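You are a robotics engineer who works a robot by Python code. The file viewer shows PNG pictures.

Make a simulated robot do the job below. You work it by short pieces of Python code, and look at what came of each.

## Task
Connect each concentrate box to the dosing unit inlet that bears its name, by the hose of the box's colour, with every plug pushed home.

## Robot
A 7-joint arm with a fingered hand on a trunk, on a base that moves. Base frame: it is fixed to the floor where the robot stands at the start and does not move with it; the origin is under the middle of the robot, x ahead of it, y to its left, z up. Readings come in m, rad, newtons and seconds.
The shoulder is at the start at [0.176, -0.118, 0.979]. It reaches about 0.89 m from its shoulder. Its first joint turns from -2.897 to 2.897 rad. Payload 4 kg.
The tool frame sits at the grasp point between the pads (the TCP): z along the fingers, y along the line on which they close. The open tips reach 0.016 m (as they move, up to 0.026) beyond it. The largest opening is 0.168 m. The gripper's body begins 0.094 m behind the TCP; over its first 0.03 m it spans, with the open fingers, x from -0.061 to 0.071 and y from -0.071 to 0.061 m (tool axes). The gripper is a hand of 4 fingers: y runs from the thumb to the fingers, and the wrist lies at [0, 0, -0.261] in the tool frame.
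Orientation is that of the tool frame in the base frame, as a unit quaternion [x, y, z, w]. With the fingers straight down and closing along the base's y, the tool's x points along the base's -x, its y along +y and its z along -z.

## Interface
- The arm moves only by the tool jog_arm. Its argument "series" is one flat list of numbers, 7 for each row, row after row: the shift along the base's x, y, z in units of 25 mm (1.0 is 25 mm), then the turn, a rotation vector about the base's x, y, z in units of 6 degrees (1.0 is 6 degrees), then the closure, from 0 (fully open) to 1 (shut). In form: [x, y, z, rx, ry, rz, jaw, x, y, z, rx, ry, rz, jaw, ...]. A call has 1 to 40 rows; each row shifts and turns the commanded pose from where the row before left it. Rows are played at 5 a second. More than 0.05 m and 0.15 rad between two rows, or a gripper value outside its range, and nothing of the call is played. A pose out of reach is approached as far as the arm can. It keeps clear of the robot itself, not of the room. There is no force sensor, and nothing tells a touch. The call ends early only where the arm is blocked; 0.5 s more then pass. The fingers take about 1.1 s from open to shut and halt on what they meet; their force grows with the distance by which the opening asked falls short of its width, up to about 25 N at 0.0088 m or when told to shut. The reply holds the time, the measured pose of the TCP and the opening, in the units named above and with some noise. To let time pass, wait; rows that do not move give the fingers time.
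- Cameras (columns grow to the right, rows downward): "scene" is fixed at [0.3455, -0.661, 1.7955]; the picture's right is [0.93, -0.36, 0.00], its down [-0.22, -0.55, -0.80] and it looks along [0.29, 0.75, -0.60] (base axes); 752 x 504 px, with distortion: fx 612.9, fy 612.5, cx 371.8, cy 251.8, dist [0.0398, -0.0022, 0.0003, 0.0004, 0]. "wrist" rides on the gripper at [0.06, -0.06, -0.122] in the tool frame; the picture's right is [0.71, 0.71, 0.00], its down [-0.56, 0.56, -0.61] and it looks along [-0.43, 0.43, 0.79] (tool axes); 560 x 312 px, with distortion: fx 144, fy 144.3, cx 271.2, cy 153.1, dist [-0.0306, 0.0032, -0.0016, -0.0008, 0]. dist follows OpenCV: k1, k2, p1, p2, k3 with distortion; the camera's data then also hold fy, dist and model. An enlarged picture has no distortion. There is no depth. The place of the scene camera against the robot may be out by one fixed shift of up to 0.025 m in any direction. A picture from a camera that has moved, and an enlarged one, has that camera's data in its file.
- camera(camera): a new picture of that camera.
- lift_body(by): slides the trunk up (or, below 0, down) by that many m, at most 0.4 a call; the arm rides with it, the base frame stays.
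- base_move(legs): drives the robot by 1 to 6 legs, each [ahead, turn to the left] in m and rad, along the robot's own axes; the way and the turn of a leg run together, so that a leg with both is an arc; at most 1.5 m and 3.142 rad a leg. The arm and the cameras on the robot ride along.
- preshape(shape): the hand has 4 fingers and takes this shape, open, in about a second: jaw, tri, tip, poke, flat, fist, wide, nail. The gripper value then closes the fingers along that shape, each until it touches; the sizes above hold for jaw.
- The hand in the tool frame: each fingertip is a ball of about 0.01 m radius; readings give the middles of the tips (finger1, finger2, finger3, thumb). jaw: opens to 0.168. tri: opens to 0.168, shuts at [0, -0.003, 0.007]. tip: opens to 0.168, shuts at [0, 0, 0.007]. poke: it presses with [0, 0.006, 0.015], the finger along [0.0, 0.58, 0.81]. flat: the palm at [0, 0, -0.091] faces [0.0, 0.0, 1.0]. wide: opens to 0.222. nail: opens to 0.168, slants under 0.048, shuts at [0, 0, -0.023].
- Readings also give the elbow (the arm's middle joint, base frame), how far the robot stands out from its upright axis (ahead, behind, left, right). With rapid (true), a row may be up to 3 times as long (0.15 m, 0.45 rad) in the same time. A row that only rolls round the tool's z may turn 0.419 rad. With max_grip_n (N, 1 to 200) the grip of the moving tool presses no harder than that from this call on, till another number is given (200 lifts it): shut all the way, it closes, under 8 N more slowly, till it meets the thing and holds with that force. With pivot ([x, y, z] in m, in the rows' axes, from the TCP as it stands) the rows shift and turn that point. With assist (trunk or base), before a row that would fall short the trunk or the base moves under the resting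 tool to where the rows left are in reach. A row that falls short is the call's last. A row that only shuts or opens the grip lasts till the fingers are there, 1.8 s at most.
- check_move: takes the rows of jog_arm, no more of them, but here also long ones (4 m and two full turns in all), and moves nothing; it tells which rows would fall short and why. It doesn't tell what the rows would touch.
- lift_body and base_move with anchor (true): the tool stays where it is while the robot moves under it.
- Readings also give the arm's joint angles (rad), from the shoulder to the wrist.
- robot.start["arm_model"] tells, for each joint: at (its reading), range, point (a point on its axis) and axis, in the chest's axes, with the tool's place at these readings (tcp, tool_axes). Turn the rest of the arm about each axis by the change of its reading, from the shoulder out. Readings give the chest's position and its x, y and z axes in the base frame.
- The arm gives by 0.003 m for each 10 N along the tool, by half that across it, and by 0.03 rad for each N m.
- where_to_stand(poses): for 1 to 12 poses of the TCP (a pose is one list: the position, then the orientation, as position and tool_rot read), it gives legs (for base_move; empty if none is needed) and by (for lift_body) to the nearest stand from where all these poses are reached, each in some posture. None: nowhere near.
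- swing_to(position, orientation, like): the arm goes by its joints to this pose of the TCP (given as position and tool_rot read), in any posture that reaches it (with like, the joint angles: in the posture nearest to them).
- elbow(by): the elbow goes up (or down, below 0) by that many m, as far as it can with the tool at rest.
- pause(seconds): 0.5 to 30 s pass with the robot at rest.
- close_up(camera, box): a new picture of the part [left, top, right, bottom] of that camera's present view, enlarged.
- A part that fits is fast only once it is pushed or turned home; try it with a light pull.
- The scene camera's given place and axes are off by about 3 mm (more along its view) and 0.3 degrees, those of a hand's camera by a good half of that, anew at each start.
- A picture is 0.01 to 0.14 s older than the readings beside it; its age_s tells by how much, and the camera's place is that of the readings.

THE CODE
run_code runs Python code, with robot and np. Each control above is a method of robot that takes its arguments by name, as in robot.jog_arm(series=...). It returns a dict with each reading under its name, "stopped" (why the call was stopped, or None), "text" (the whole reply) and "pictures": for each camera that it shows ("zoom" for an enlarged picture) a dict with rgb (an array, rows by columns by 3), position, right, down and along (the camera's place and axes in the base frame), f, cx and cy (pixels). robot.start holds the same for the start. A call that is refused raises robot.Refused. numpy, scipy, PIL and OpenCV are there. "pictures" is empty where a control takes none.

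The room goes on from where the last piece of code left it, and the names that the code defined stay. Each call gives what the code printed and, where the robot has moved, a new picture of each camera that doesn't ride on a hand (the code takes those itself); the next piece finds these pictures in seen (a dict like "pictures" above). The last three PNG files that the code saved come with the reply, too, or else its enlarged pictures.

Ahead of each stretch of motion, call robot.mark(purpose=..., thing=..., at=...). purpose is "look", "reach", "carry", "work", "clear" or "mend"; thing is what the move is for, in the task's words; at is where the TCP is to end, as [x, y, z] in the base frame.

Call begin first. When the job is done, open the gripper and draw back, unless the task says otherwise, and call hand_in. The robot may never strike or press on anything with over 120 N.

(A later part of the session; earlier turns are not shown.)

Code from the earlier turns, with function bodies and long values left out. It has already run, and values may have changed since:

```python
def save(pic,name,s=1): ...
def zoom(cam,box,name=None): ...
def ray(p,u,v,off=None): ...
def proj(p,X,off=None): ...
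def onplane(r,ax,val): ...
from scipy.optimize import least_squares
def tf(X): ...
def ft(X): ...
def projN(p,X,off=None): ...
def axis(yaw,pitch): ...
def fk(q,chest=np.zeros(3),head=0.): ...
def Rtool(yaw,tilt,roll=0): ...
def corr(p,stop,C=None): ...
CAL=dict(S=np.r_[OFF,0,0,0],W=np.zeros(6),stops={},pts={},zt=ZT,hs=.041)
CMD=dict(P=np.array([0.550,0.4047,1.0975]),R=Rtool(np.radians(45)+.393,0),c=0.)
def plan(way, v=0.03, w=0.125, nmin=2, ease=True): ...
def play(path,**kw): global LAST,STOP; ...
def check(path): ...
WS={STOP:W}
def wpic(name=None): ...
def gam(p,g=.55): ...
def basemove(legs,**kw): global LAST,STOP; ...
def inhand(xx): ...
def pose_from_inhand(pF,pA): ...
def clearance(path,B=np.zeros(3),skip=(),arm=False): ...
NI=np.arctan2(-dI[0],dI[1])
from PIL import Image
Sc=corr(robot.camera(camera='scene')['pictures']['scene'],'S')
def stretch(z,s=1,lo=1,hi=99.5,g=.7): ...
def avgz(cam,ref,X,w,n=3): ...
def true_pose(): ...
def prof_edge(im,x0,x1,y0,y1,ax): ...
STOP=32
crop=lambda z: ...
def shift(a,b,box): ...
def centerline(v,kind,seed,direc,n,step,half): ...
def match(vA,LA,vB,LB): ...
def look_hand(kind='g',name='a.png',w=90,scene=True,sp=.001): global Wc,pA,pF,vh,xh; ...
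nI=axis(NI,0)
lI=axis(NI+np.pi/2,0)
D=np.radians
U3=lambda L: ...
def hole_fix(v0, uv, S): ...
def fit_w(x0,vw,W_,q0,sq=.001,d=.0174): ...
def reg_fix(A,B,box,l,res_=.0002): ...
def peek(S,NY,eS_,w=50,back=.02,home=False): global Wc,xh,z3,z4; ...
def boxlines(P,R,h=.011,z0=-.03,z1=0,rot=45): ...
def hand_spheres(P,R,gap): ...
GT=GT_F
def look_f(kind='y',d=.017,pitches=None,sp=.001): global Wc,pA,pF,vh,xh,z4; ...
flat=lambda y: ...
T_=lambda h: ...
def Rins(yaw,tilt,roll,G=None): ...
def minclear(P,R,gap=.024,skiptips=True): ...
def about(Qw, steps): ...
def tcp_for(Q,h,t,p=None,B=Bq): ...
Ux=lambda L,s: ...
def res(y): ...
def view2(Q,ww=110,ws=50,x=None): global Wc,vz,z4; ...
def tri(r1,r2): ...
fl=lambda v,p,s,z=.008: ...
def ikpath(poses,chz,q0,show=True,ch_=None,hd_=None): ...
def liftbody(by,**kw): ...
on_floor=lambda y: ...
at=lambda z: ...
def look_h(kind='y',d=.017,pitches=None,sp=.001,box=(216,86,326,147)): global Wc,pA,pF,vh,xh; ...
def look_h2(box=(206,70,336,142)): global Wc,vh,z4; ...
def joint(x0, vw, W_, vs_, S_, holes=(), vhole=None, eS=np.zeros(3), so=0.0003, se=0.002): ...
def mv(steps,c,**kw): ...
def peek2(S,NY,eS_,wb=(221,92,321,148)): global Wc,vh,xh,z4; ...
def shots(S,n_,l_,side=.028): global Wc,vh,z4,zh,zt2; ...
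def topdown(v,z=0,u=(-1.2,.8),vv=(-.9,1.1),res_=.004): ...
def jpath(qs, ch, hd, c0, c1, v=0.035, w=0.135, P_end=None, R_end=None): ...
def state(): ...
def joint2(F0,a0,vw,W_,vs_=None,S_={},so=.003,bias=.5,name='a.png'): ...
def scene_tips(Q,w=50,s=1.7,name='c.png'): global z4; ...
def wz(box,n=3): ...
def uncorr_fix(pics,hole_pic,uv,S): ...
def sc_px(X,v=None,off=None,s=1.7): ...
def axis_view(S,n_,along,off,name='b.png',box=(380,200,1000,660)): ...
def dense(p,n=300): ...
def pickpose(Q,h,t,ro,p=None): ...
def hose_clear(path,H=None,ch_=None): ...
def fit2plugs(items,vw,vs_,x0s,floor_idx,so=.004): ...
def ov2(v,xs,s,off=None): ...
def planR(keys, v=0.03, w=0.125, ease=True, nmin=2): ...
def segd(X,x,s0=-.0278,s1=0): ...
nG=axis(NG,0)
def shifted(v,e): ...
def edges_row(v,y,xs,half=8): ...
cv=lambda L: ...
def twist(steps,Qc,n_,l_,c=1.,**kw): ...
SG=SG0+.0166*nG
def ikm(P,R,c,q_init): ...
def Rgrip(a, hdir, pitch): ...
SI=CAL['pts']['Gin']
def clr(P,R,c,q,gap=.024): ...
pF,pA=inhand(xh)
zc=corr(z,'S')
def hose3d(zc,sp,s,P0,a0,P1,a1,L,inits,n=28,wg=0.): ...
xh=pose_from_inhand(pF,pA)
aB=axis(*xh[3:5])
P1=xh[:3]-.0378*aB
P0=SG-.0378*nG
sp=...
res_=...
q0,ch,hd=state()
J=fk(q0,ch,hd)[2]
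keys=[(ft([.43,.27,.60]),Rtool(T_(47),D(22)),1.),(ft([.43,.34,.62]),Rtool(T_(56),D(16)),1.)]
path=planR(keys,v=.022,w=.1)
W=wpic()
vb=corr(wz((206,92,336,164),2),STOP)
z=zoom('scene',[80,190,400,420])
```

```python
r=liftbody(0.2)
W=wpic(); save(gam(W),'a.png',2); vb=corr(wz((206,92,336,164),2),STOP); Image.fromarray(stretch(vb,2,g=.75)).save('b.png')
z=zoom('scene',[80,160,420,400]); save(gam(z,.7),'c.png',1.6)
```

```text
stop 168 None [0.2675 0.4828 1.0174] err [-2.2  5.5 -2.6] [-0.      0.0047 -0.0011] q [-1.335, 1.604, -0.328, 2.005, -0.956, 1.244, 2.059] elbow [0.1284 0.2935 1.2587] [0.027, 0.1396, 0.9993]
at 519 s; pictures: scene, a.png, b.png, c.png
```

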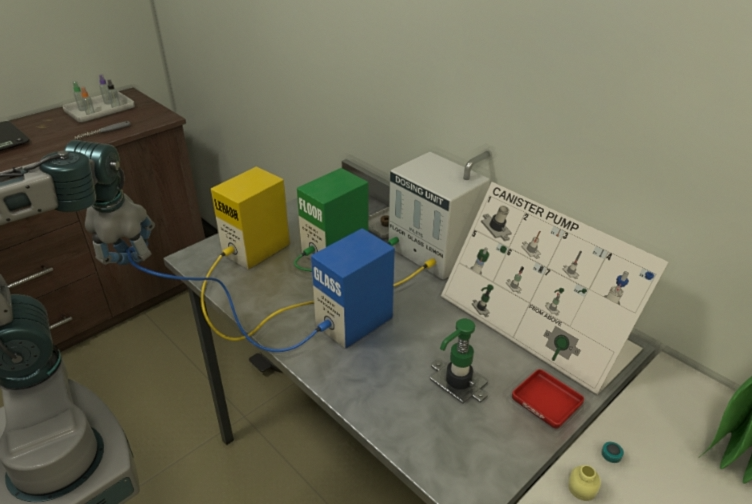

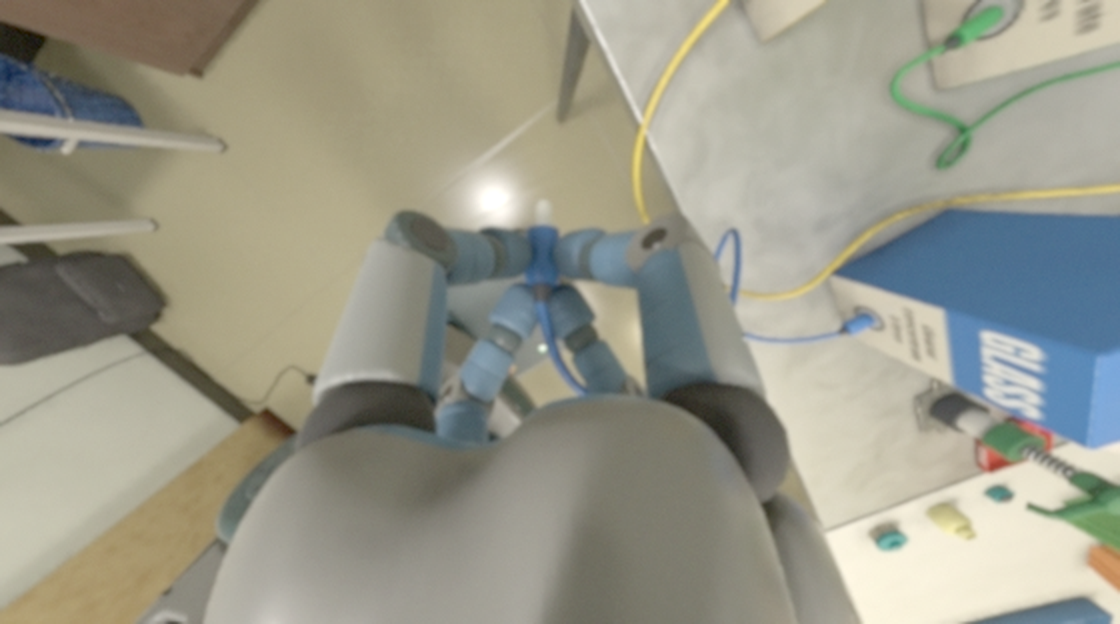

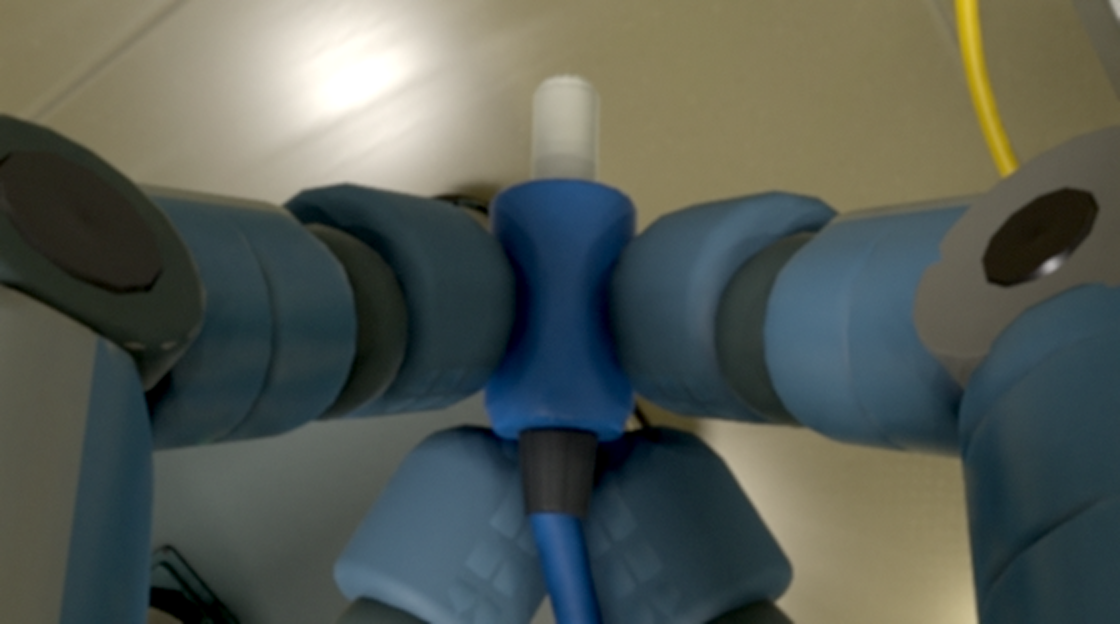

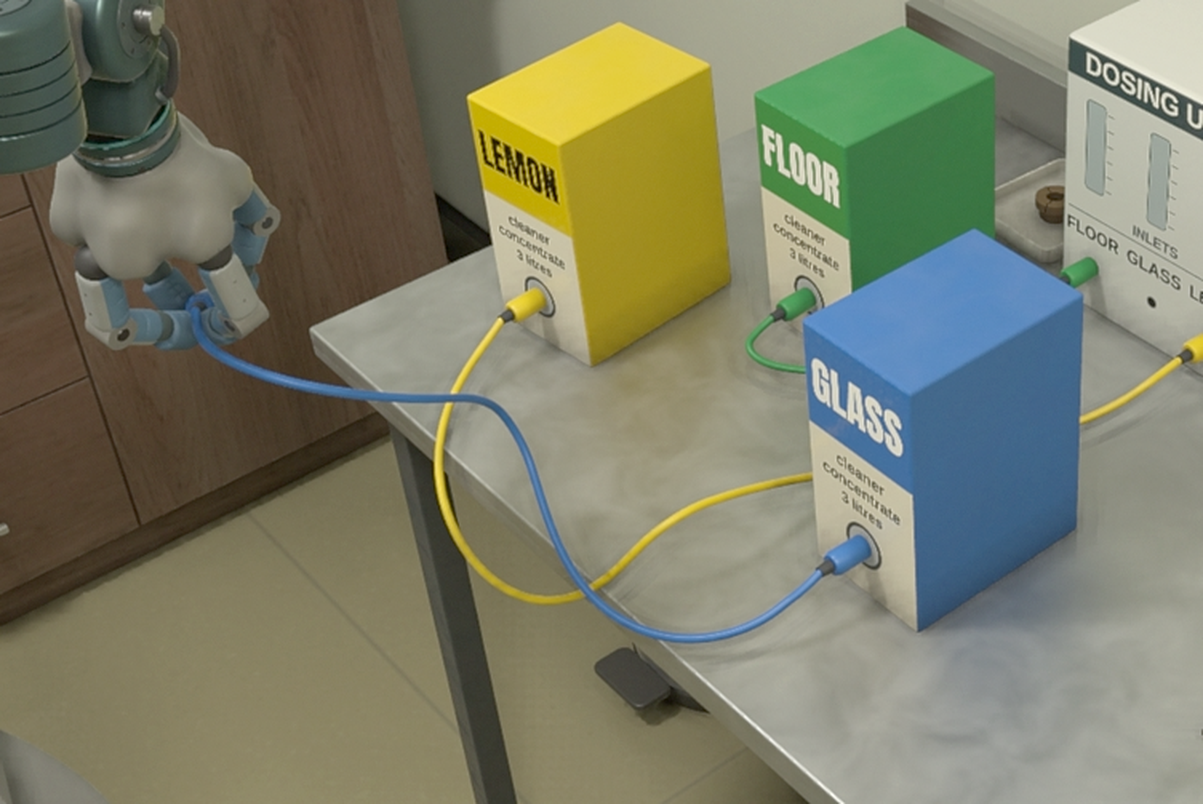

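```python
W_={'pin':Ux([(533,100),(533,160),(599,100),(597,160),(566,74),(543,81),(589,81)],2.),'sil':Ux([(492,215),(636,215),(506,191),(621,191),(564,179),(486,405),(633,405),(502,436),(617,438)],2.),'rel':Ux([(557,513)],2.)}
P_,R_=true_pose(); xh,_=joint2(P_+R_@GT@pF,R_@GT@pA,vb,W_); pF,pA=inhand(xh)
r=basemove([[0.145,0.0]]); print(tf(CMD['P']))
way=[(ft([0.66,0.255,1.04]),T_(30),D(14),1.),(ft([0.79,0.18,1.035]),T_(4),D(12),1.)]
path=plan(way,v=.022,w=.1); check(path); clearance(path,arm=True)
if not r['stopped']: r=play(path)
W=wpic(); save(gam(W),'a.png',2); vb=corr(wz((206,92,336,164),2),STOP); Image.fromarray(stretch(vb,2,g=.75)).save('b.png')
z=zoom('scene',[160,130,460,370]); save(gam(z,.7),'c.png',1.6)
```

```text
rms 0.41 scene off [0. 0.] bias [0.3 0. ] sd mm [0.11 0.19 1.11]
in hand: F [ 0.0259  0.0012 -0.0176] yaw -1.5 pitch -42.6
stop 169 None [0.4034 0.5369 1.0166] [-4.1  4.4 -3.4] [0.1625, 0.1968, 0.393] [[0.0204, 0.0001, 0.0052], [-0.0001, 0.0114, 0.0008], [-0.0128, -0.0001, 0.0022], [0.0003, -0.0217, 0.0046]] 0.029
[0.5785 0.3391 1.02  ]
14 rows: every row is in reach
fingertips at the last pose, as now bent (base frame): [[0.679, 0.464, 1.03], [0.656, 0.46, 1.03], [0.648, 0.474, 1.029], [0.667, 0.491, 1.031]]
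clear mm: {'blue': (55, 'mid', 13)} [-1.    1.31  0.21  1.34 -0.42  1.38  2.4 ]
stop 170 t 524.5 stopped None pos [0.6596 0.471  1.0329] err mm [-3.8  5.8 -2.1] rot err [-0.0053  0.0011 -0.0036] gap 0.029
  q [-0.977, 1.25, 0.182, 1.386, -0.326, 1.368, 2.347] chest [0.1645, 0.1952, 0.9988] tips [[0.0204, 0.0001, 0.0052], [-0.0001, 0.0114, 0.0008], [-0.0128, -0.0001, 0.0022], [0.0003, -0.0217, 0.0046]]
at 525 s; pictures: scene, a.png, b.png, c.png
```

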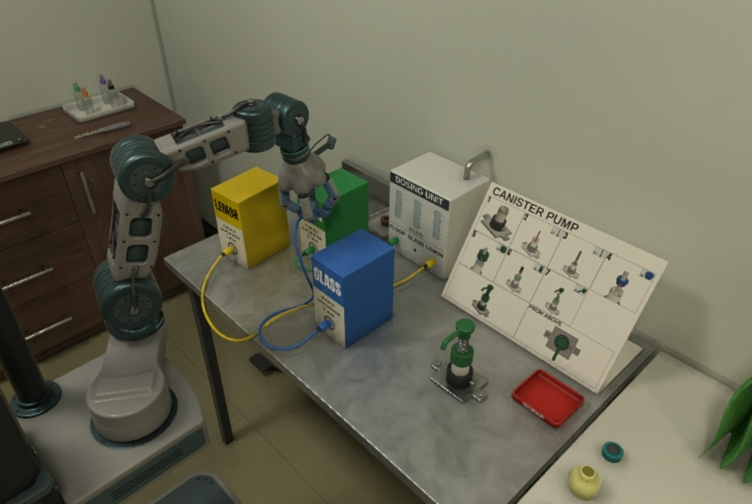

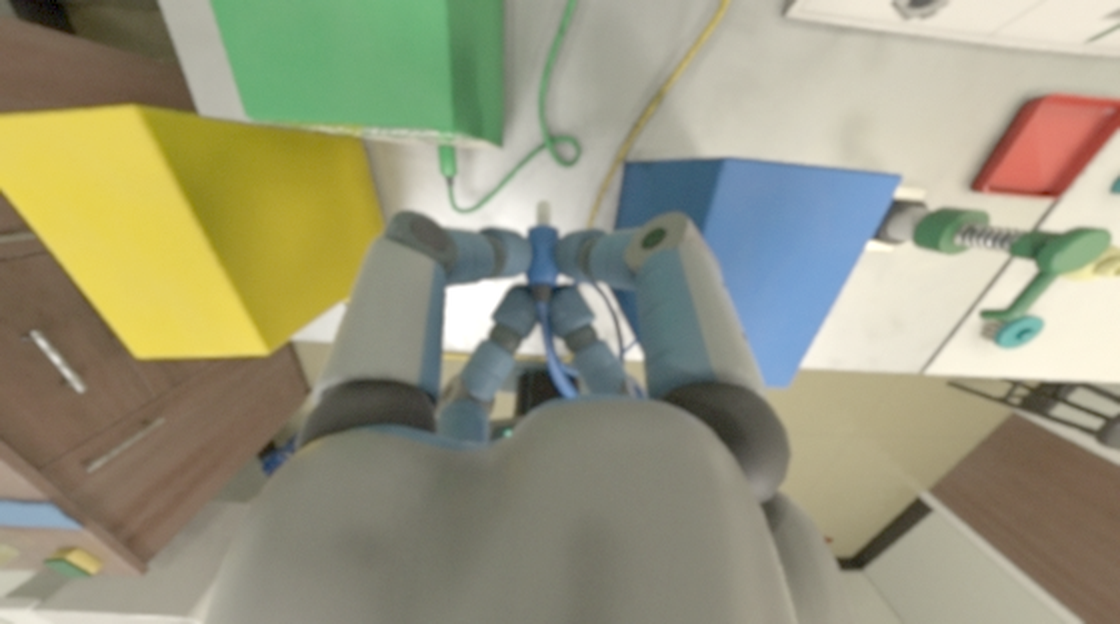

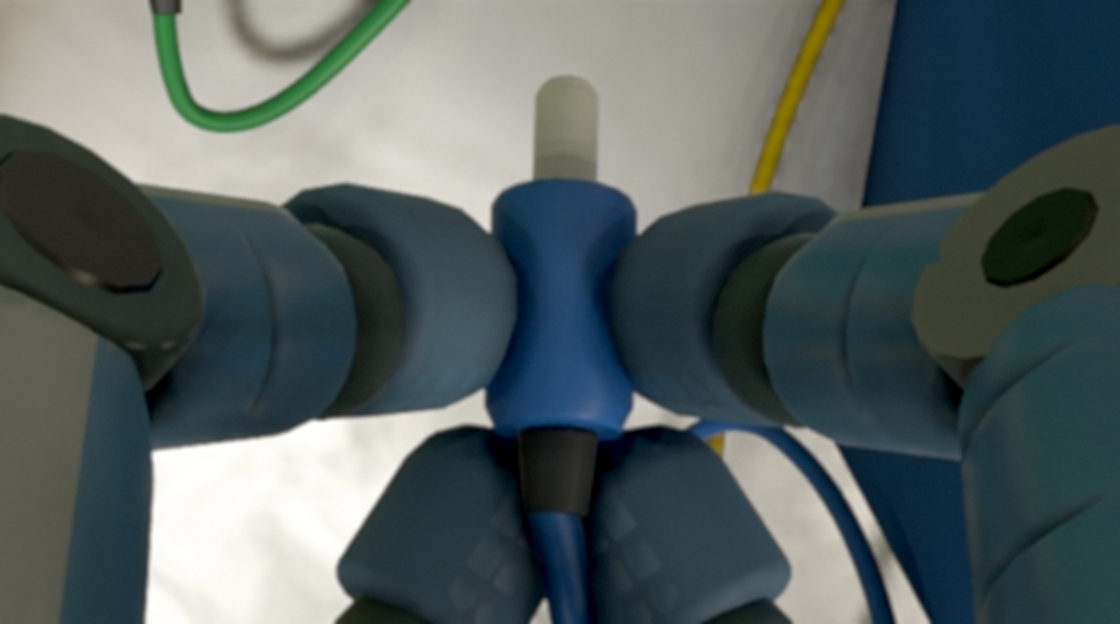

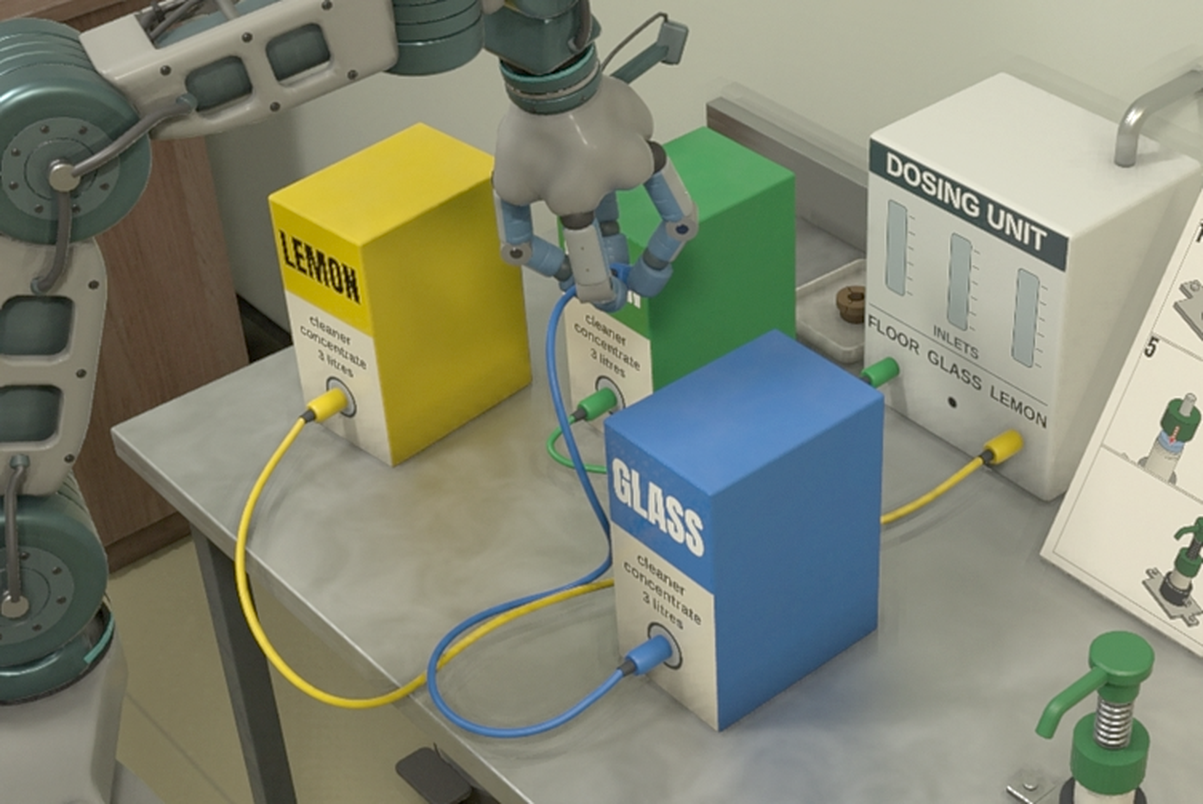

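```python
Wc=corr(W,STOP); Wprev=corr(WS[168],168)
for nm,pts,pts0 in (('green',[(572,0),(560,40),(546,85),(543,120),(552,150),(577,150)],[(1120,67),(1060,77),(1010,103),(975,130),(945,165)]),('yellow',[(727,0),(700,45),(660,95),(625,150),(600,200)],[(1120,189),(1040,192),(960,200),(900,215),(850,250)])):
    r0=[ray(Wprev,*q) for q in Ux(dense(np.array(pts0,float),200),2.)]
    for q in Ux(pts,2.):
        rw=ray(Wc,*q); T=min((tri(rw,r_) for r_ in r0),key=lambda t:t[1][0]); print(nm,tf(onplane(rw,2,.804)).round(3),tf(onplane(rw,2,.83)).round(3),'tri',tf(T[0]).round(3),round(T[1][0],4))
# check the blue box's rear-left top corner
for uv in [(724,158),(897,177),(625,163),(447,132),(503,147)]: print(uv,tf(onplane(ray(Wc,*Ux([uv],2.)[0]),2,1.006)).round(3),tf(onplane(ray(Wc,*Ux([uv],2.)[0]),2,.801)).round(3))
q0,ch,hd=state()
for t,ro in ((37,-18),(43,-15),(43,-19),(43,-23)):
    q=np.array([-1.0,1.2,.82,1.2,.15,.45,2.])
    for back in (.040,.030,.018,0):
        R=Rins(NI,D(t),D(ro)); P=SI-back*nI-R@GT@pF; q,e,w=clr(P,R,ch,q); print(t,ro,back,'e %.2f'%e,q.round(2),w)
```

```text
green [0.992 0.172 0.804] [0.982 0.173 0.83 ] tri [0.986 0.173 0.818] 0.0
green [0.961 0.181 0.804] [0.953 0.181 0.83 ] tri [0.961 0.181 0.803] 0.0
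green [0.923 0.192 0.804] [0.918 0.192 0.83 ] tri [0.92  0.192 0.821] 0.0
green [0.892 0.193 0.804] [0.889 0.193 0.83 ] tri [0.889 0.193 0.825] 0.0
green [0.864 0.181 0.804] [0.863 0.182 0.83 ] tri [0.863 0.181 0.821] 0.0
green [0.866 0.153 0.804] [0.864 0.156 0.83 ] tri [0.866 0.152 0.798] 0.0002
yellow [1.004 0.024 0.804] [0.993 0.036 0.83 ] tri [0.998 0.031 0.819] 0.0
yellow [0.968 0.04  0.804] [0.96  0.051 0.83 ] tri [0.951 0.061 0.855] 0.0
yellow [0.924 0.071 0.804] [0.918 0.08  0.83 ] tri [0.916 0.083 0.84 ] 0.0
yellow [0.87  0.099 0.804] [0.868 0.105 0.83 ] tri [0.865 0.116 0.874] 0.0
yellow [0.815 0.119 0.804] [0.817 0.124 0.83 ] tri [0.814 0.117 0.792] 0.0
(724, 158) [0.857 0.098 1.006] [ 0.871 -0.019  0.801]
(897, 177) [ 0.857 -0.001  1.006] [ 0.869 -0.242  0.801]
(625, 163) [0.851 0.149 1.006] [0.857 0.096 0.801]
(447, 132) [0.859 0.239 1.006] [0.874 0.298 0.801]
(503, 147) [0.854 0.211 1.006] [0.863 0.236 0.801]
37 -18 0.04 e 0.00 [-1.12  1.33  0.77  1.35  0.13  0.31  1.96] {'blue': (3, 'knuckle'), 'table': (13, 'tip'), 'gplug': (21, 'mid'), 'yplug': (18, 'tip')}
37 -18 0.03 e 0.00 [-1.1   1.3   0.79  1.32  0.13  0.33  1.97] {'blue': (13, 'knuckle'), 'green': (34, 'wrist'), 'du': (33, 'tip'), 'table': (13, 'tip'), 'gplug': (17, 'mid'), 'yplug': (20, 'tip')}
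37 -18 0.018 e 0.00 [-1.06  1.25  0.82  1.27  0.14  0.35  1.97] {'blue': (19, 'j7'), 'green': (30, 'wrist'), 'du': (21, 'tip'), 'table': (13, 'tip'), 'gplug': (13, 'mid'), 'yplug': (23, 'mid')}
37 -18 0 e 0.00 [-1.01  1.18  0.86  1.2   0.15  0.39  1.97] {'blue': (24, 'wrist'), 'green': (28, 'wrist'), 'du': (3, 'tip'), 'table': (13, 'tip'), 'gplug': (8, 'mid'), 'yplug': (17, 'mid')}
43 -15 0.04 e 0.00 [-1.16  1.44  0.77  1.43  0.    0.16  1.98] {'blue': (-6, 'palm'), 'table': (9, 'tip'), 'gplug': (19, 'mid'), 'yplug': (17, 'tip')}
43 -15 0.03 e 0.00 [-1.14  1.4   0.79  1.39  0.01  0.18  1.99] {'blue': (-1, 'j7'), 'du': (34, 'tip'), 'table': (9, 'tip'), 'gplug': (16, 'mid'), 'yplug': (17, 'mid')}
43 -15 0.018 e 0.00 [-1.11  1.36  0.81  1.35  0.01  0.2   1.99] {'blue': (3, 'j7'), 'du': (22, 'tip'), 'table': (9, 'tip'), 'gplug': (12, 'mid'), 'yplug': (12, 'mid')}
43 -15 0 e 0.00 [-1.06  1.3   0.85  1.28  0.03  0.23  2.  ] {'blue': (3, 'wrist'), 'du': (4, 'tip'), 'table': (9, 'tip'), 'gplug': (9, 'mid'), 'yplug': (6, 'mid')}
43 -19 0.04 e 0.00 [-1.19  1.42  0.77  1.43  0.08  0.13  1.95] {'blue': (-4, 'knuckle'), 'table': (9, 'tip'), 'gplug': (19, 'mid'), 'yplug': (16, 'tip')}
43 -19 0.03 e 0.00 [-1.16  1.39  0.79  1.39  0.08  0.15  1.95] {'blue': (5, 'palm'), 'du': (34, 'tip'), 'table': (9, 'tip'), 'gplug': (16, 'mid'), 'yplug': (19, 'tip')}
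43 -19 0.018 e 0.00 [-1.13  1.35  0.82  1.35  0.09  0.17  1.96] {'blue': (11, 'j7'), 'green': (34, 'wrist'), 'du': (22, 'tip'), 'table': (9, 'tip'), 'gplug': (13, 'mid'), 'yplug': (15, 'mid')}
43 -19 0 e 0.00 [-1.08  1.28  0.86  1.28  0.1   0.2   1.96] {'blue': (14, 'wrist'), 'green': (27, 'wrist'), 'du': (4, 'tip'), 'table': (9, 'tip'), 'gplug': (10, 'mid'), 'yplug': (9, 'mid')}
43 -23 0.04 e 0.00 [-1.2   1.4   0.79  1.43  0.15  0.11  1.92] {'blue': (-4, 'knuckle'), 'table': (7, 'mid'), 'gplug': (17, 'mid'), 'yplug': (16, 'tip')}
43 -23 0.03 e 0.00 [-1.18  1.37  0.81  1.39  0.16  0.12  1.92] {'blue': (6, 'knuckle'), 'green': (30, 'wrist'), 'du': (34, 'tip'), 'table': (7, 'mid'), 'gplug': (15, 'mid'), 'yplug': (18, 'tip')}
43 -23 0.018 e 0.00 [-1.15  1.33  0.83  1.34  0.16  0.14  1.92] {'blue': (18, 'palm'), 'green': (23, 'wrist'), 'du': (22, 'tip'), 'table': (7, 'mid'), 'gplug': (12, 'mid'), 'yplug': (18, 'mid')}
43 -23 0 e 0.00 [-1.09  1.27  0.87  1.27  0.17  0.18  1.93] {'blue': (25, 'wrist'), 'green': (15, 'wrist'), 'du': (4, 'tip'), 'table': (7, 'mid'), 'gplug': (11, 'mid'), 'yplug': (12, 'mid')}
at 525 s; pictures: none, as the robot has not moved
```

```python
r=play([(CMD['P'].copy(),CMD['R'].copy(),1.0)]*2,max_grip_n=7)
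W=wpic(); vb=corr(wz((206,92,336,164),3),STOP); Image.fromarray(stretch(vb,2,g=.75)).save('b.png')
```

```text
stop 171 t 525.2 stopped None pos [0.6596 0.4708 1.0329] err mm [-3.8  5.6 -2.1] rot err [-0.0053  0.0011 -0.0036] gap 0.0267
  q [-0.979, 1.25, 0.18, 1.386, -0.325, 1.368, 2.346] chest [0.1646, 0.1951, 0.9988] tips [[0.0213, 0.0, 0.0058], [0.0004, 0.0119, 0.0023], [-0.0128, -0.0001, 0.0022], [0.0007, -0.022, 0.0057]]
at 525 s; pictures: scene, b.png
```

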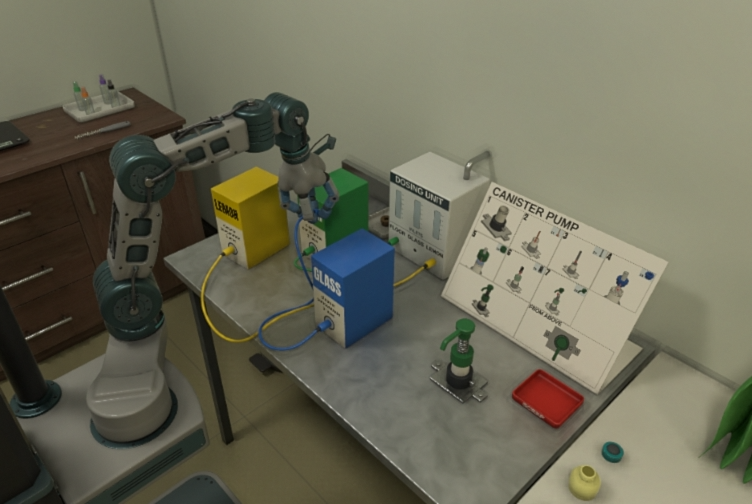

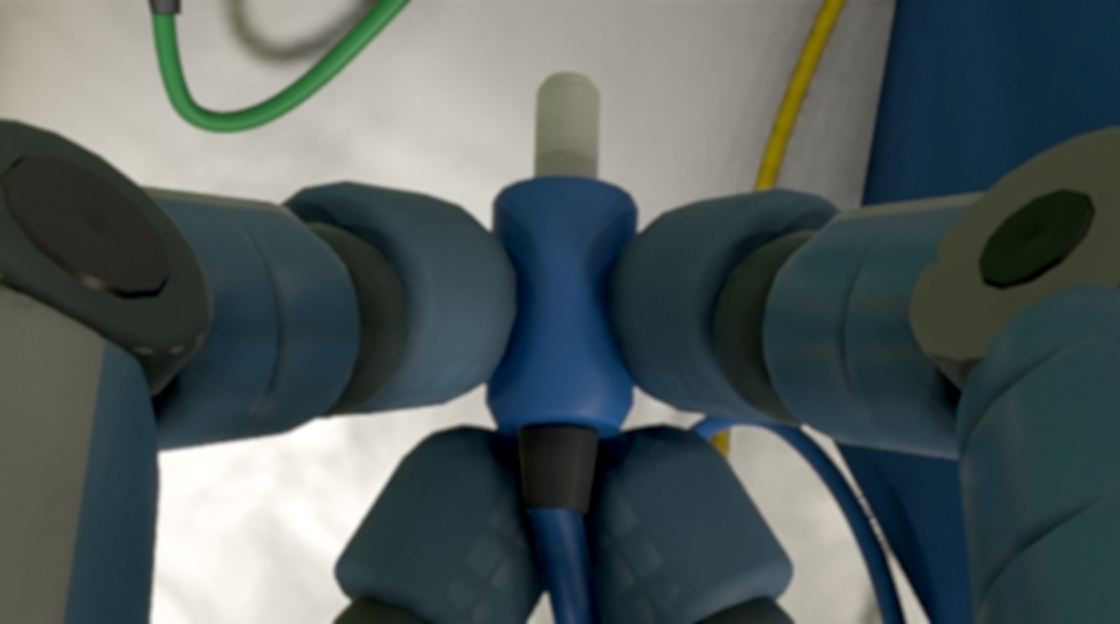

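```python
r=play([(CMD['P'].copy(),CMD['R'].copy(),1.0)]*2,max_grip_n=5.5)
W=wpic(); vb=corr(wz((206,92,336,164),3),STOP); Image.fromarray(stretch(vb,2,g=.75)).save('b.png')
```

```text
stop 172 t 525.9 stopped None pos [0.6596 0.4708 1.0329] err mm [-3.8  5.6 -2.1] rot err [-0.0053  0.0011 -0.0036] gap 0.0255
  q [-0.979, 1.25, 0.18, 1.386, -0.325, 1.368, 2.346] chest [0.1646, 0.1951, 0.9988] tips [[0.0213, 0.0, 0.0058], [-0.0002, 0.0127, 0.0028], [-0.0137, 0.0, 0.0027], [0.0007, -0.022, 0.0057]]
at 526 s; pictures: scene, b.png
```

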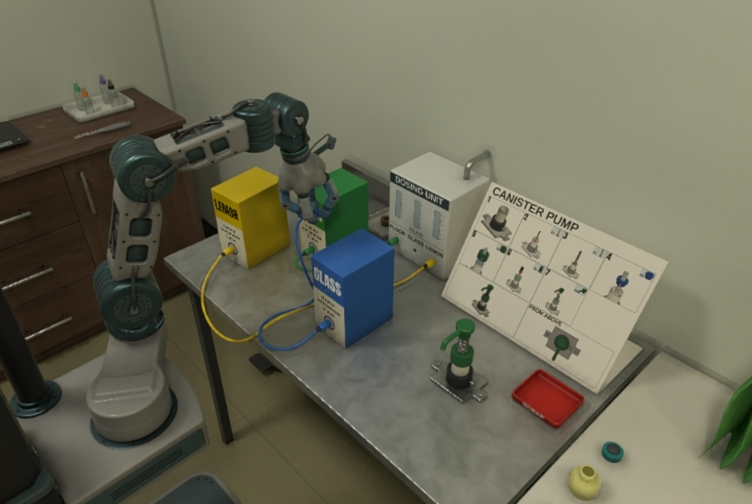

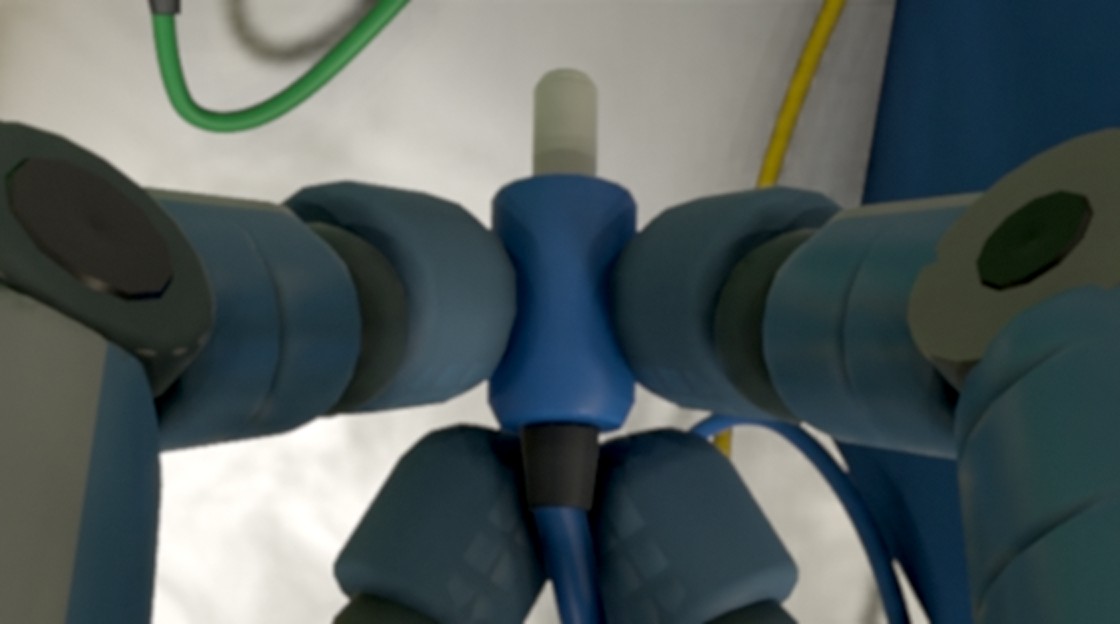

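```python
W_={'pin':Ux([(533,95),(533,160),(598,95),(596,160),(566,68),(543,75),(588,75)],2.),'sil':Ux([(492,210),(636,210),(506,186),(621,186),(564,174),(489,402),(635,402),(504,429),(619,430)],2.),'rel':Ux([(560,507)],2.)}
P_,R_=true_pose(); xh,_=joint2(P_+R_@GT@pF,R_@GT@pA,vb,W_); pF,pA=inhand(xh)
nn_,ll_=nI,lI
GHd=np.array([ft(p) for p in dense(np.array([[1.044,.166,.845],[1.02,.166,.845],[1.0,.168,.84],[.975,.176,.822],[.95,.184,.812],[.92,.192,.82],[.889,.193,.825],[.865,.175,.815],[.866,.152,.805]]),60)])
YId=np.array([ft(p) for p in dense(np.array([[1.044,.036,.845],[1.02,.036,.845],[1.0,.036,.843],[.96,.051,.83],[.92,.078,.822],[.868,.103,.82]]),60)])
B_=P_-CMD['P']; dR=R_@CMD['R'].T; print(B_*1e3)
tI=-np.degrees(np.arcsin(pA[2]))+.5; RI=-20.
Rfin=Rins(NI,D(tI),D(RI)); pFt=pF+np.array([-.0007,0,-.0011])
Pfin=SI-.029*nI+[0,0,.002]-dR@Rfin@GT@pFt-B_; print(tf(Pfin),tI)
keys=[(ft([.885,.162,1.005])-B_,Rins(NI+D(2),D(12),D(-4)),1.),(ft([.95,.13,.935])-B_,Rins(NI,D(18),D(-11)),1.),(ft([.976,.11,.878])-B_,Rins(NI,D(28),D(-17)),1.),(Pfin,Rfin,1.)]
path=planR(keys,v=.018,w=.08); check(path)
q,ch,hd=state()
for i,(P,R,c) in enumerate(path):
    q,e,w=clr(P+B_,R,ch,q); print(i,tf(P+B_).round(3),w)
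```

```text
rms 0.38 scene off [0. 0.] bias [0.3 0. ] sd mm [0.24 0.15 1.09]
in hand: F [ 0.0261  0.0012 -0.0188] yaw -0.8 pitch -41.5
[-3.2919  4.1236 -1.6514]
[0.9844 0.0942 0.847 ] 41.973701735334494
20 rows: every row is in reach
fingertips at the last pose, as now bent (base frame): [[0.89, 0.459, 0.854], [0.871, 0.452, 0.84], [0.865, 0.468, 0.833], [0.88, 0.486, 0.845]]
0 [0.797 0.184 1.033] {}
1 [0.814 0.181 1.03 ] {}
2 [0.831 0.177 1.026] {'green': (34, 'tip')}
3 [0.848 0.174 1.021] {}
4 [0.864 0.169 1.015] {'blue': (34, 'mid')}
5 [0.879 0.164 1.008] {'blue': (26, 'mid')}
6 [0.894 0.158 1.   ] {'blue': (17, 'mid'), 'green': (27, 'mid')}
7 [0.907 0.152 0.989] {'blue': (6, 'mid'), 'green': (26, 'mid')}
8 [0.919 0.147 0.977] {'blue': (1, 'mid'), 'green': (30, 'mid')}
9 [0.93  0.141 0.964] {'blue': (9, 'mid'), 'green': (33, 'mid')}
10 [0.94  0.136 0.951] {'blue': (18, 'mid')}
11 [0.949 0.131 0.937] {'blue': (26, 'mid')}
12 [0.958 0.125 0.922] {'blue': (21, 'knuckle')}
13 [0.965 0.12  0.907] {'blue': (20, 'knuckle'), 'du': (33, 'cam')}
14 [0.971 0.114 0.891] {'blue': (21, 'knuckle'), 'du': (30, 'cam')}
15 [0.977 0.109 0.876] {'blue': (20, 'knuckle'), 'du': (33, 'cam')}
16 [0.98  0.106 0.864] {'blue': (16, 'knuckle'), 'du': (35, 'mid'), 'table': (34, 'tip'), 'gplug': (33, 'tip'), 'yplug': (26, 'tip')}
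17 [0.982 0.102 0.854] {'blue': (12, 'knuckle'), 'green': (34, 'wrist'), 'du': (34, 'tip'), 'table': (23, 'tip'), 'gplug': (31, 'mid'), 'yplug': (19, 'tip')}
18 [0.983 0.1   0.848] {'blue': (9, 'knuckle'), 'green': (34, 'wrist'), 'du': (34, 'tip'), 'table': (16, 'tip'), 'gplug': (26, 'mid'), 'yplug': (16, 'tip')}
19 [0.983 0.099 0.845] {'blue': (7, 'knuckle'), 'du': (34, 'tip'), 'table': (13, 'tip'), 'gplug': (24, 'mid'), 'yplug': (15, 'tip')}
at 526 s; pictures: scene, a.png
```

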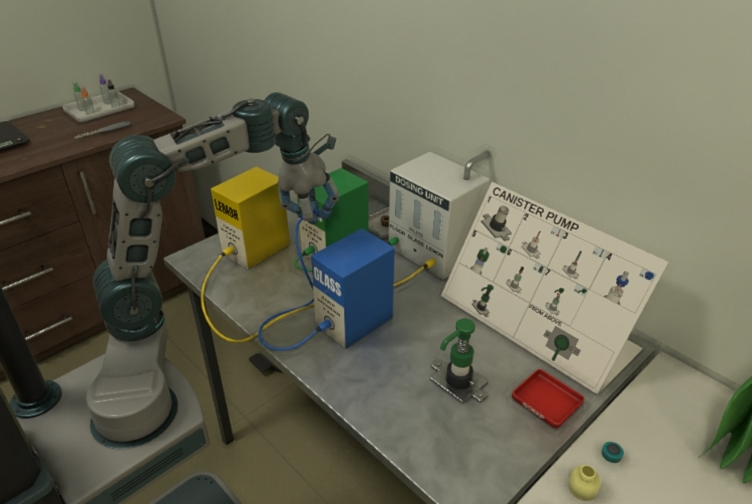

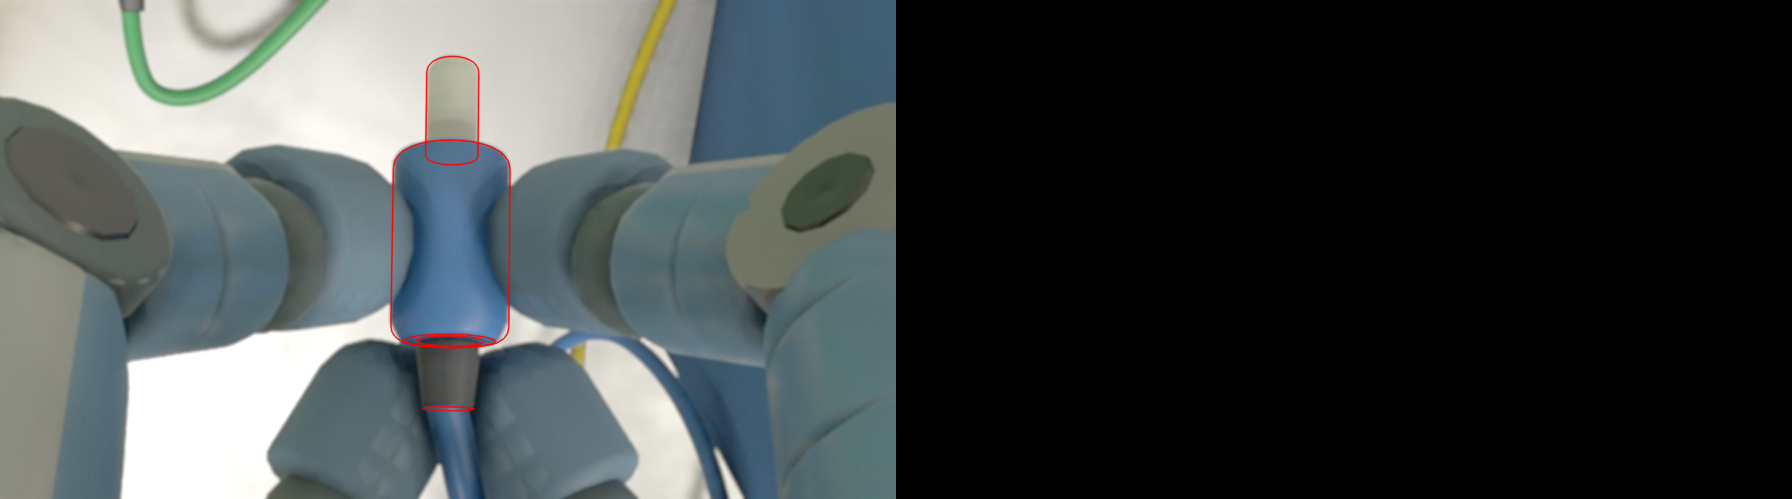

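```python
tI=40.; RI=-20.
Rfin=Rins(NI,D(tI),D(RI)); pTt=pFt+.014*pA
Pfin=SI-.013*nI+[0,0,.003]-dR@Rfin@GT@pTt-B_; print(tf(Pfin),tI)
keys=[(ft([.885,.168,1.028])-B_,Rins(NI+D(2),D(12),D(-4)),1.),(ft([.945,.145,.99])-B_,Rins(NI,D(15),D(-9)),1.),(ft([.970,.122,.925])-B_,Rins(NI,D(21),D(-14)),1.),(ft([.981,.108,.875])-B_,Rins(NI,D(30),D(-18)),1.),(Pfin,Rfin,1.)]
path=planR(keys,v=.018,w=.08); check(path)
q,ch,hd=state()
for i,(P,R,c) in enumerate(path):
    q,e,w=clr(P+B_,R,ch,q); print(i,tf(P+B_).round(3),w)
print(q)
```

```text
[0.9863 0.0949 0.8494] 40.0
21 rows: every row is in reach
fingertips at the last pose, as now bent (base frame): [[0.892, 0.46, 0.856], [0.873, 0.453, 0.842], [0.866, 0.469, 0.836], [0.882, 0.487, 0.846]]
0 [0.797 0.184 1.033] {}
1 [0.815 0.182 1.033] {}
2 [0.832 0.18  1.032] {'green': (34, 'tip')}
3 [0.849 0.178 1.031] {}
4 [0.866 0.174 1.03 ] {}
5 [0.883 0.169 1.028] {}
6 [0.899 0.163 1.024] {}
7 [0.914 0.157 1.017] {'blue': (32, 'mid'), 'green': (33, 'mid')}
8 [0.927 0.152 1.007] {'blue': (27, 'mid'), 'green': (30, 'mid')}
9 [0.94  0.147 0.996] {'blue': (26, 'mid'), 'green': (30, 'mid')}
10 [0.95  0.142 0.983] {'blue': (29, 'mid'), 'green': (34, 'mid')}
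11 [0.957 0.137 0.968] {'blue': (35, 'mid')}
12 [0.963 0.131 0.952] {}
13 [0.967 0.126 0.936] {}
14 [0.971 0.12  0.92 ] {'blue': (29, 'knuckle'), 'du': (33, 'mid')}
15 [0.975 0.116 0.903] {'blue': (26, 'knuckle'), 'du': (27, 'cam')}
16 [0.979 0.111 0.887] {'blue': (24, 'knuckle'), 'du': (28, 'cam')}
17 [0.982 0.107 0.871] {'blue': (21, 'knuckle'), 'du': (31, 'mid'), 'gplug': (34, 'tip'), 'yplug': (32, 'tip')}
18 [0.984 0.103 0.859] {'blue': (16, 'knuckle'), 'green': (34, 'wrist'), 'du': (33, 'tip'), 'table': (27, 'tip'), 'gplug': (32, 'tip'), 'yplug': (23, 'tip')}
19 [0.985 0.101 0.851] {'blue': (13, 'knuckle'), 'green': (31, 'wrist'), 'du': (32, 'tip'), 'table': (19, 'tip'), 'gplug': (27, 'mid'), 'yplug': (18, 'tip')}
20 [0.985 0.1   0.848] {'blue': (12, 'knuckle'), 'green': (31, 'wrist'), 'du': (32, 'tip'), 'table': (16, 'tip'), 'gplug': (25, 'mid'), 'yplug': (16, 'tip')}
[-0.8282  0.9734  0.6274  1.6364  0.1726  0.1241  1.9996]
at 526 s; pictures: scene
```

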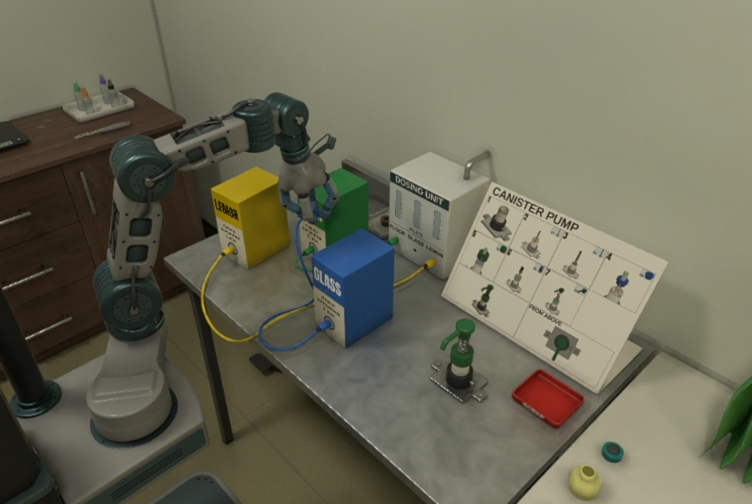

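```python
keys1=keys[:3]+[(ft([.977,.113,.895])-B_,Rins(NI,D(26),D(-16.5)),1.)]
path=planR(keys1,v=.018,w=.08)
r=play(path,max_grip_n=6)
W=wpic(); save(gam(W),'a.png',2); zp_raw=wz((206,92,336,164),2); Image.fromarray(stretch(zp_raw,2,g=.75)).save('b.png')
z=zoom('scene',[270,170,470,330]); save(gam(z,.7),'c.png',1.6)
Wc=corr(W,STOP); print([proj(Wc,CAL['pts'][k]).round(1)*2 for k in ('Fin','Gin','Lin')])
```

```text
stop 173 t 530.0 stopped None pos [0.8618 0.4752 0.8941] err mm [-3.4  5.5 -2.6] rot err [-0.0055  0.0048 -0.0032] gap 0.0189
  q [-0.709, 0.761, 0.613, 1.339, 0.314, 0.693, 1.983] chest [0.1636, 0.1946, 0.9986] tips [[0.0146, 0.0, 0.0029], [-0.0003, 0.0141, 0.0049], [-0.0127, 0.0002, 0.0054], [0.0004, -0.0167, 0.0051]]
[array([437.6, 168.2]), array([545. , 175.4]), array([633.6, 182.4])]
at 531 s; pictures: scene, a.png, b.png, c.png
```

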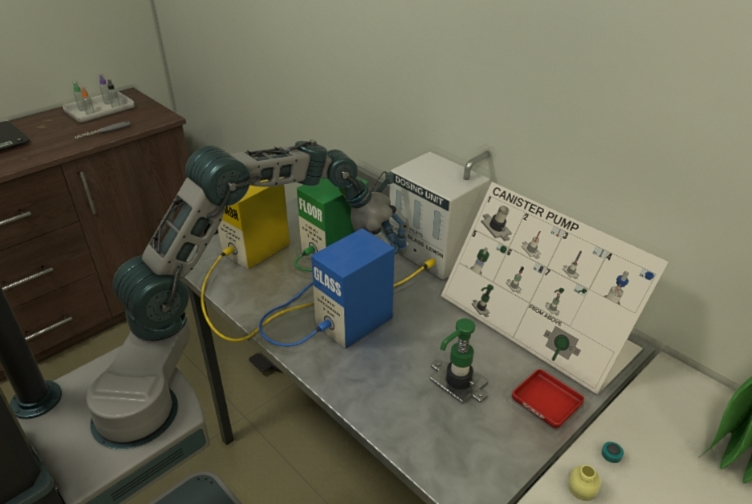

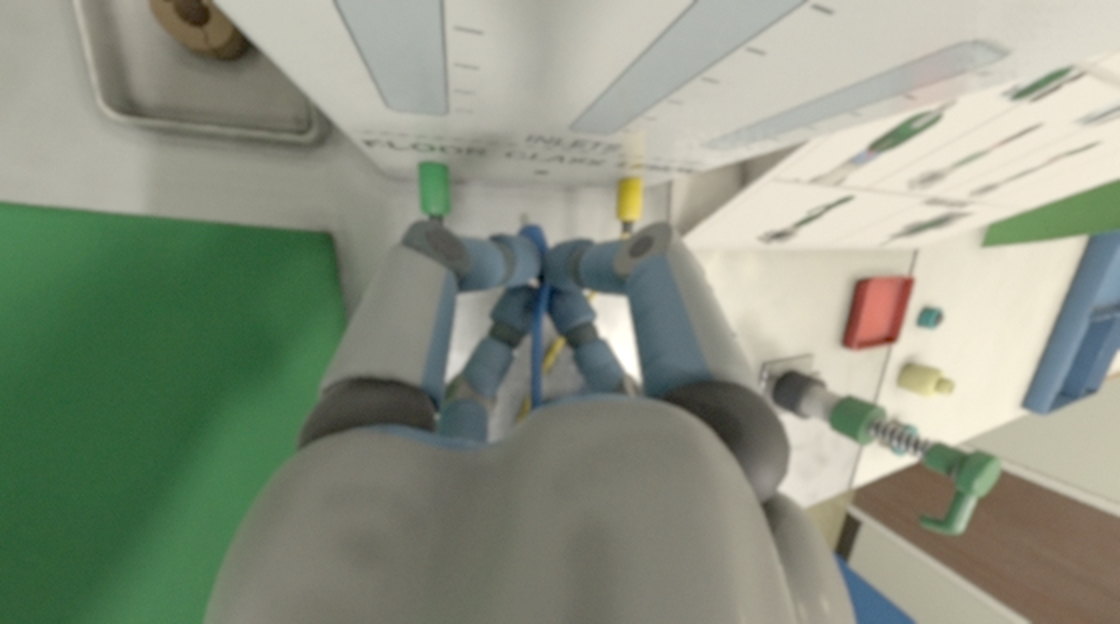

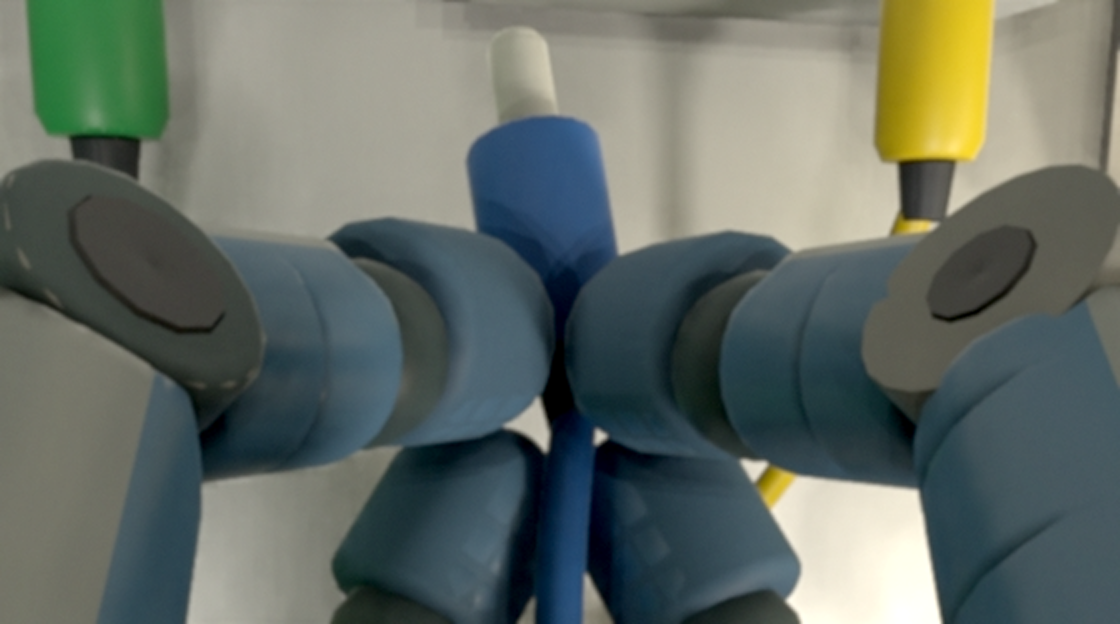

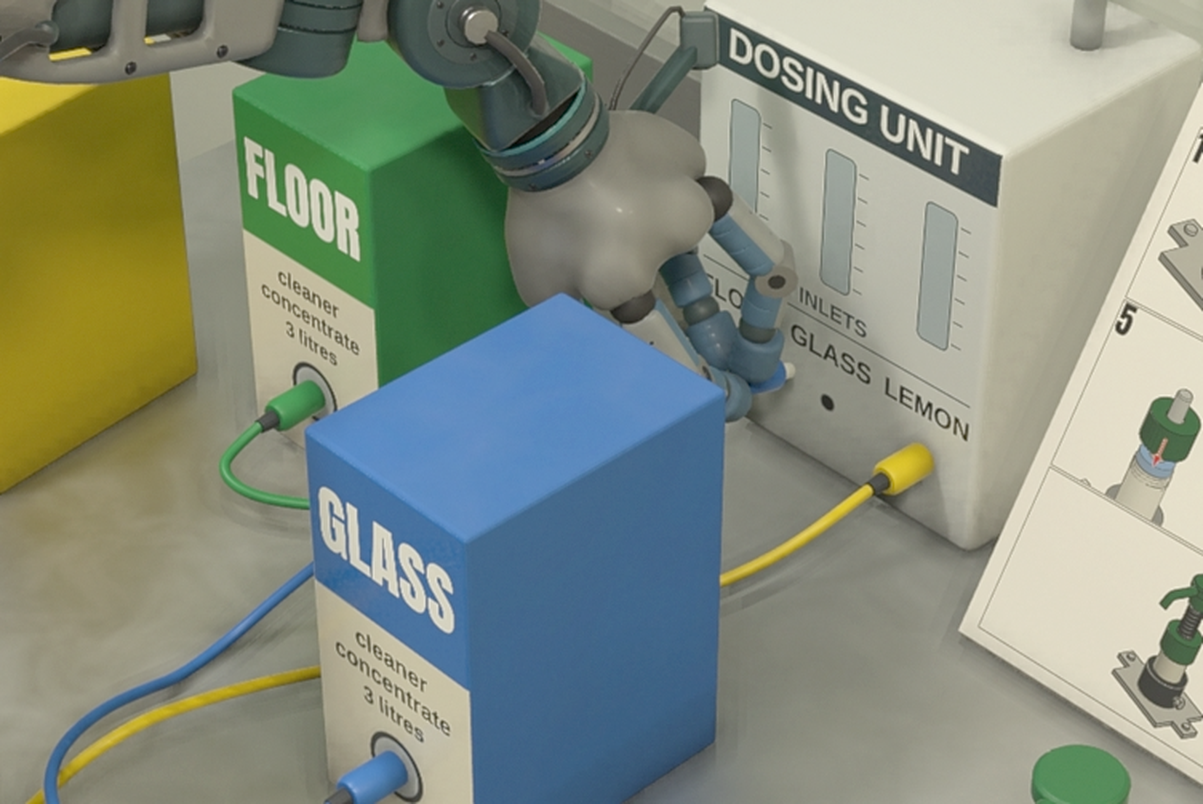

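```python
zp_raw=wz((226,88,316,158),4); Image.fromarray(stretch(zp_raw,2.4,g=.55)).save('a.png'); print(zp_raw['rgb'].shape)
P_,R_=true_pose(); Q=P_+R_@GT@np.array([.025,0,-.02])
z4=corr(avgz('scene',Sc,Q,36,4),'S'); Image.fromarray(stretch(z4,1.7,g=.7)).save('b.png')
zr=wz((216,130,326,210),3); Image.fromarray(stretch(zr,2.2,g=.6)).save('c.png')
```

```text
(312, 560, 3)
at 531 s; pictures: a.png, b.png, c.png
```

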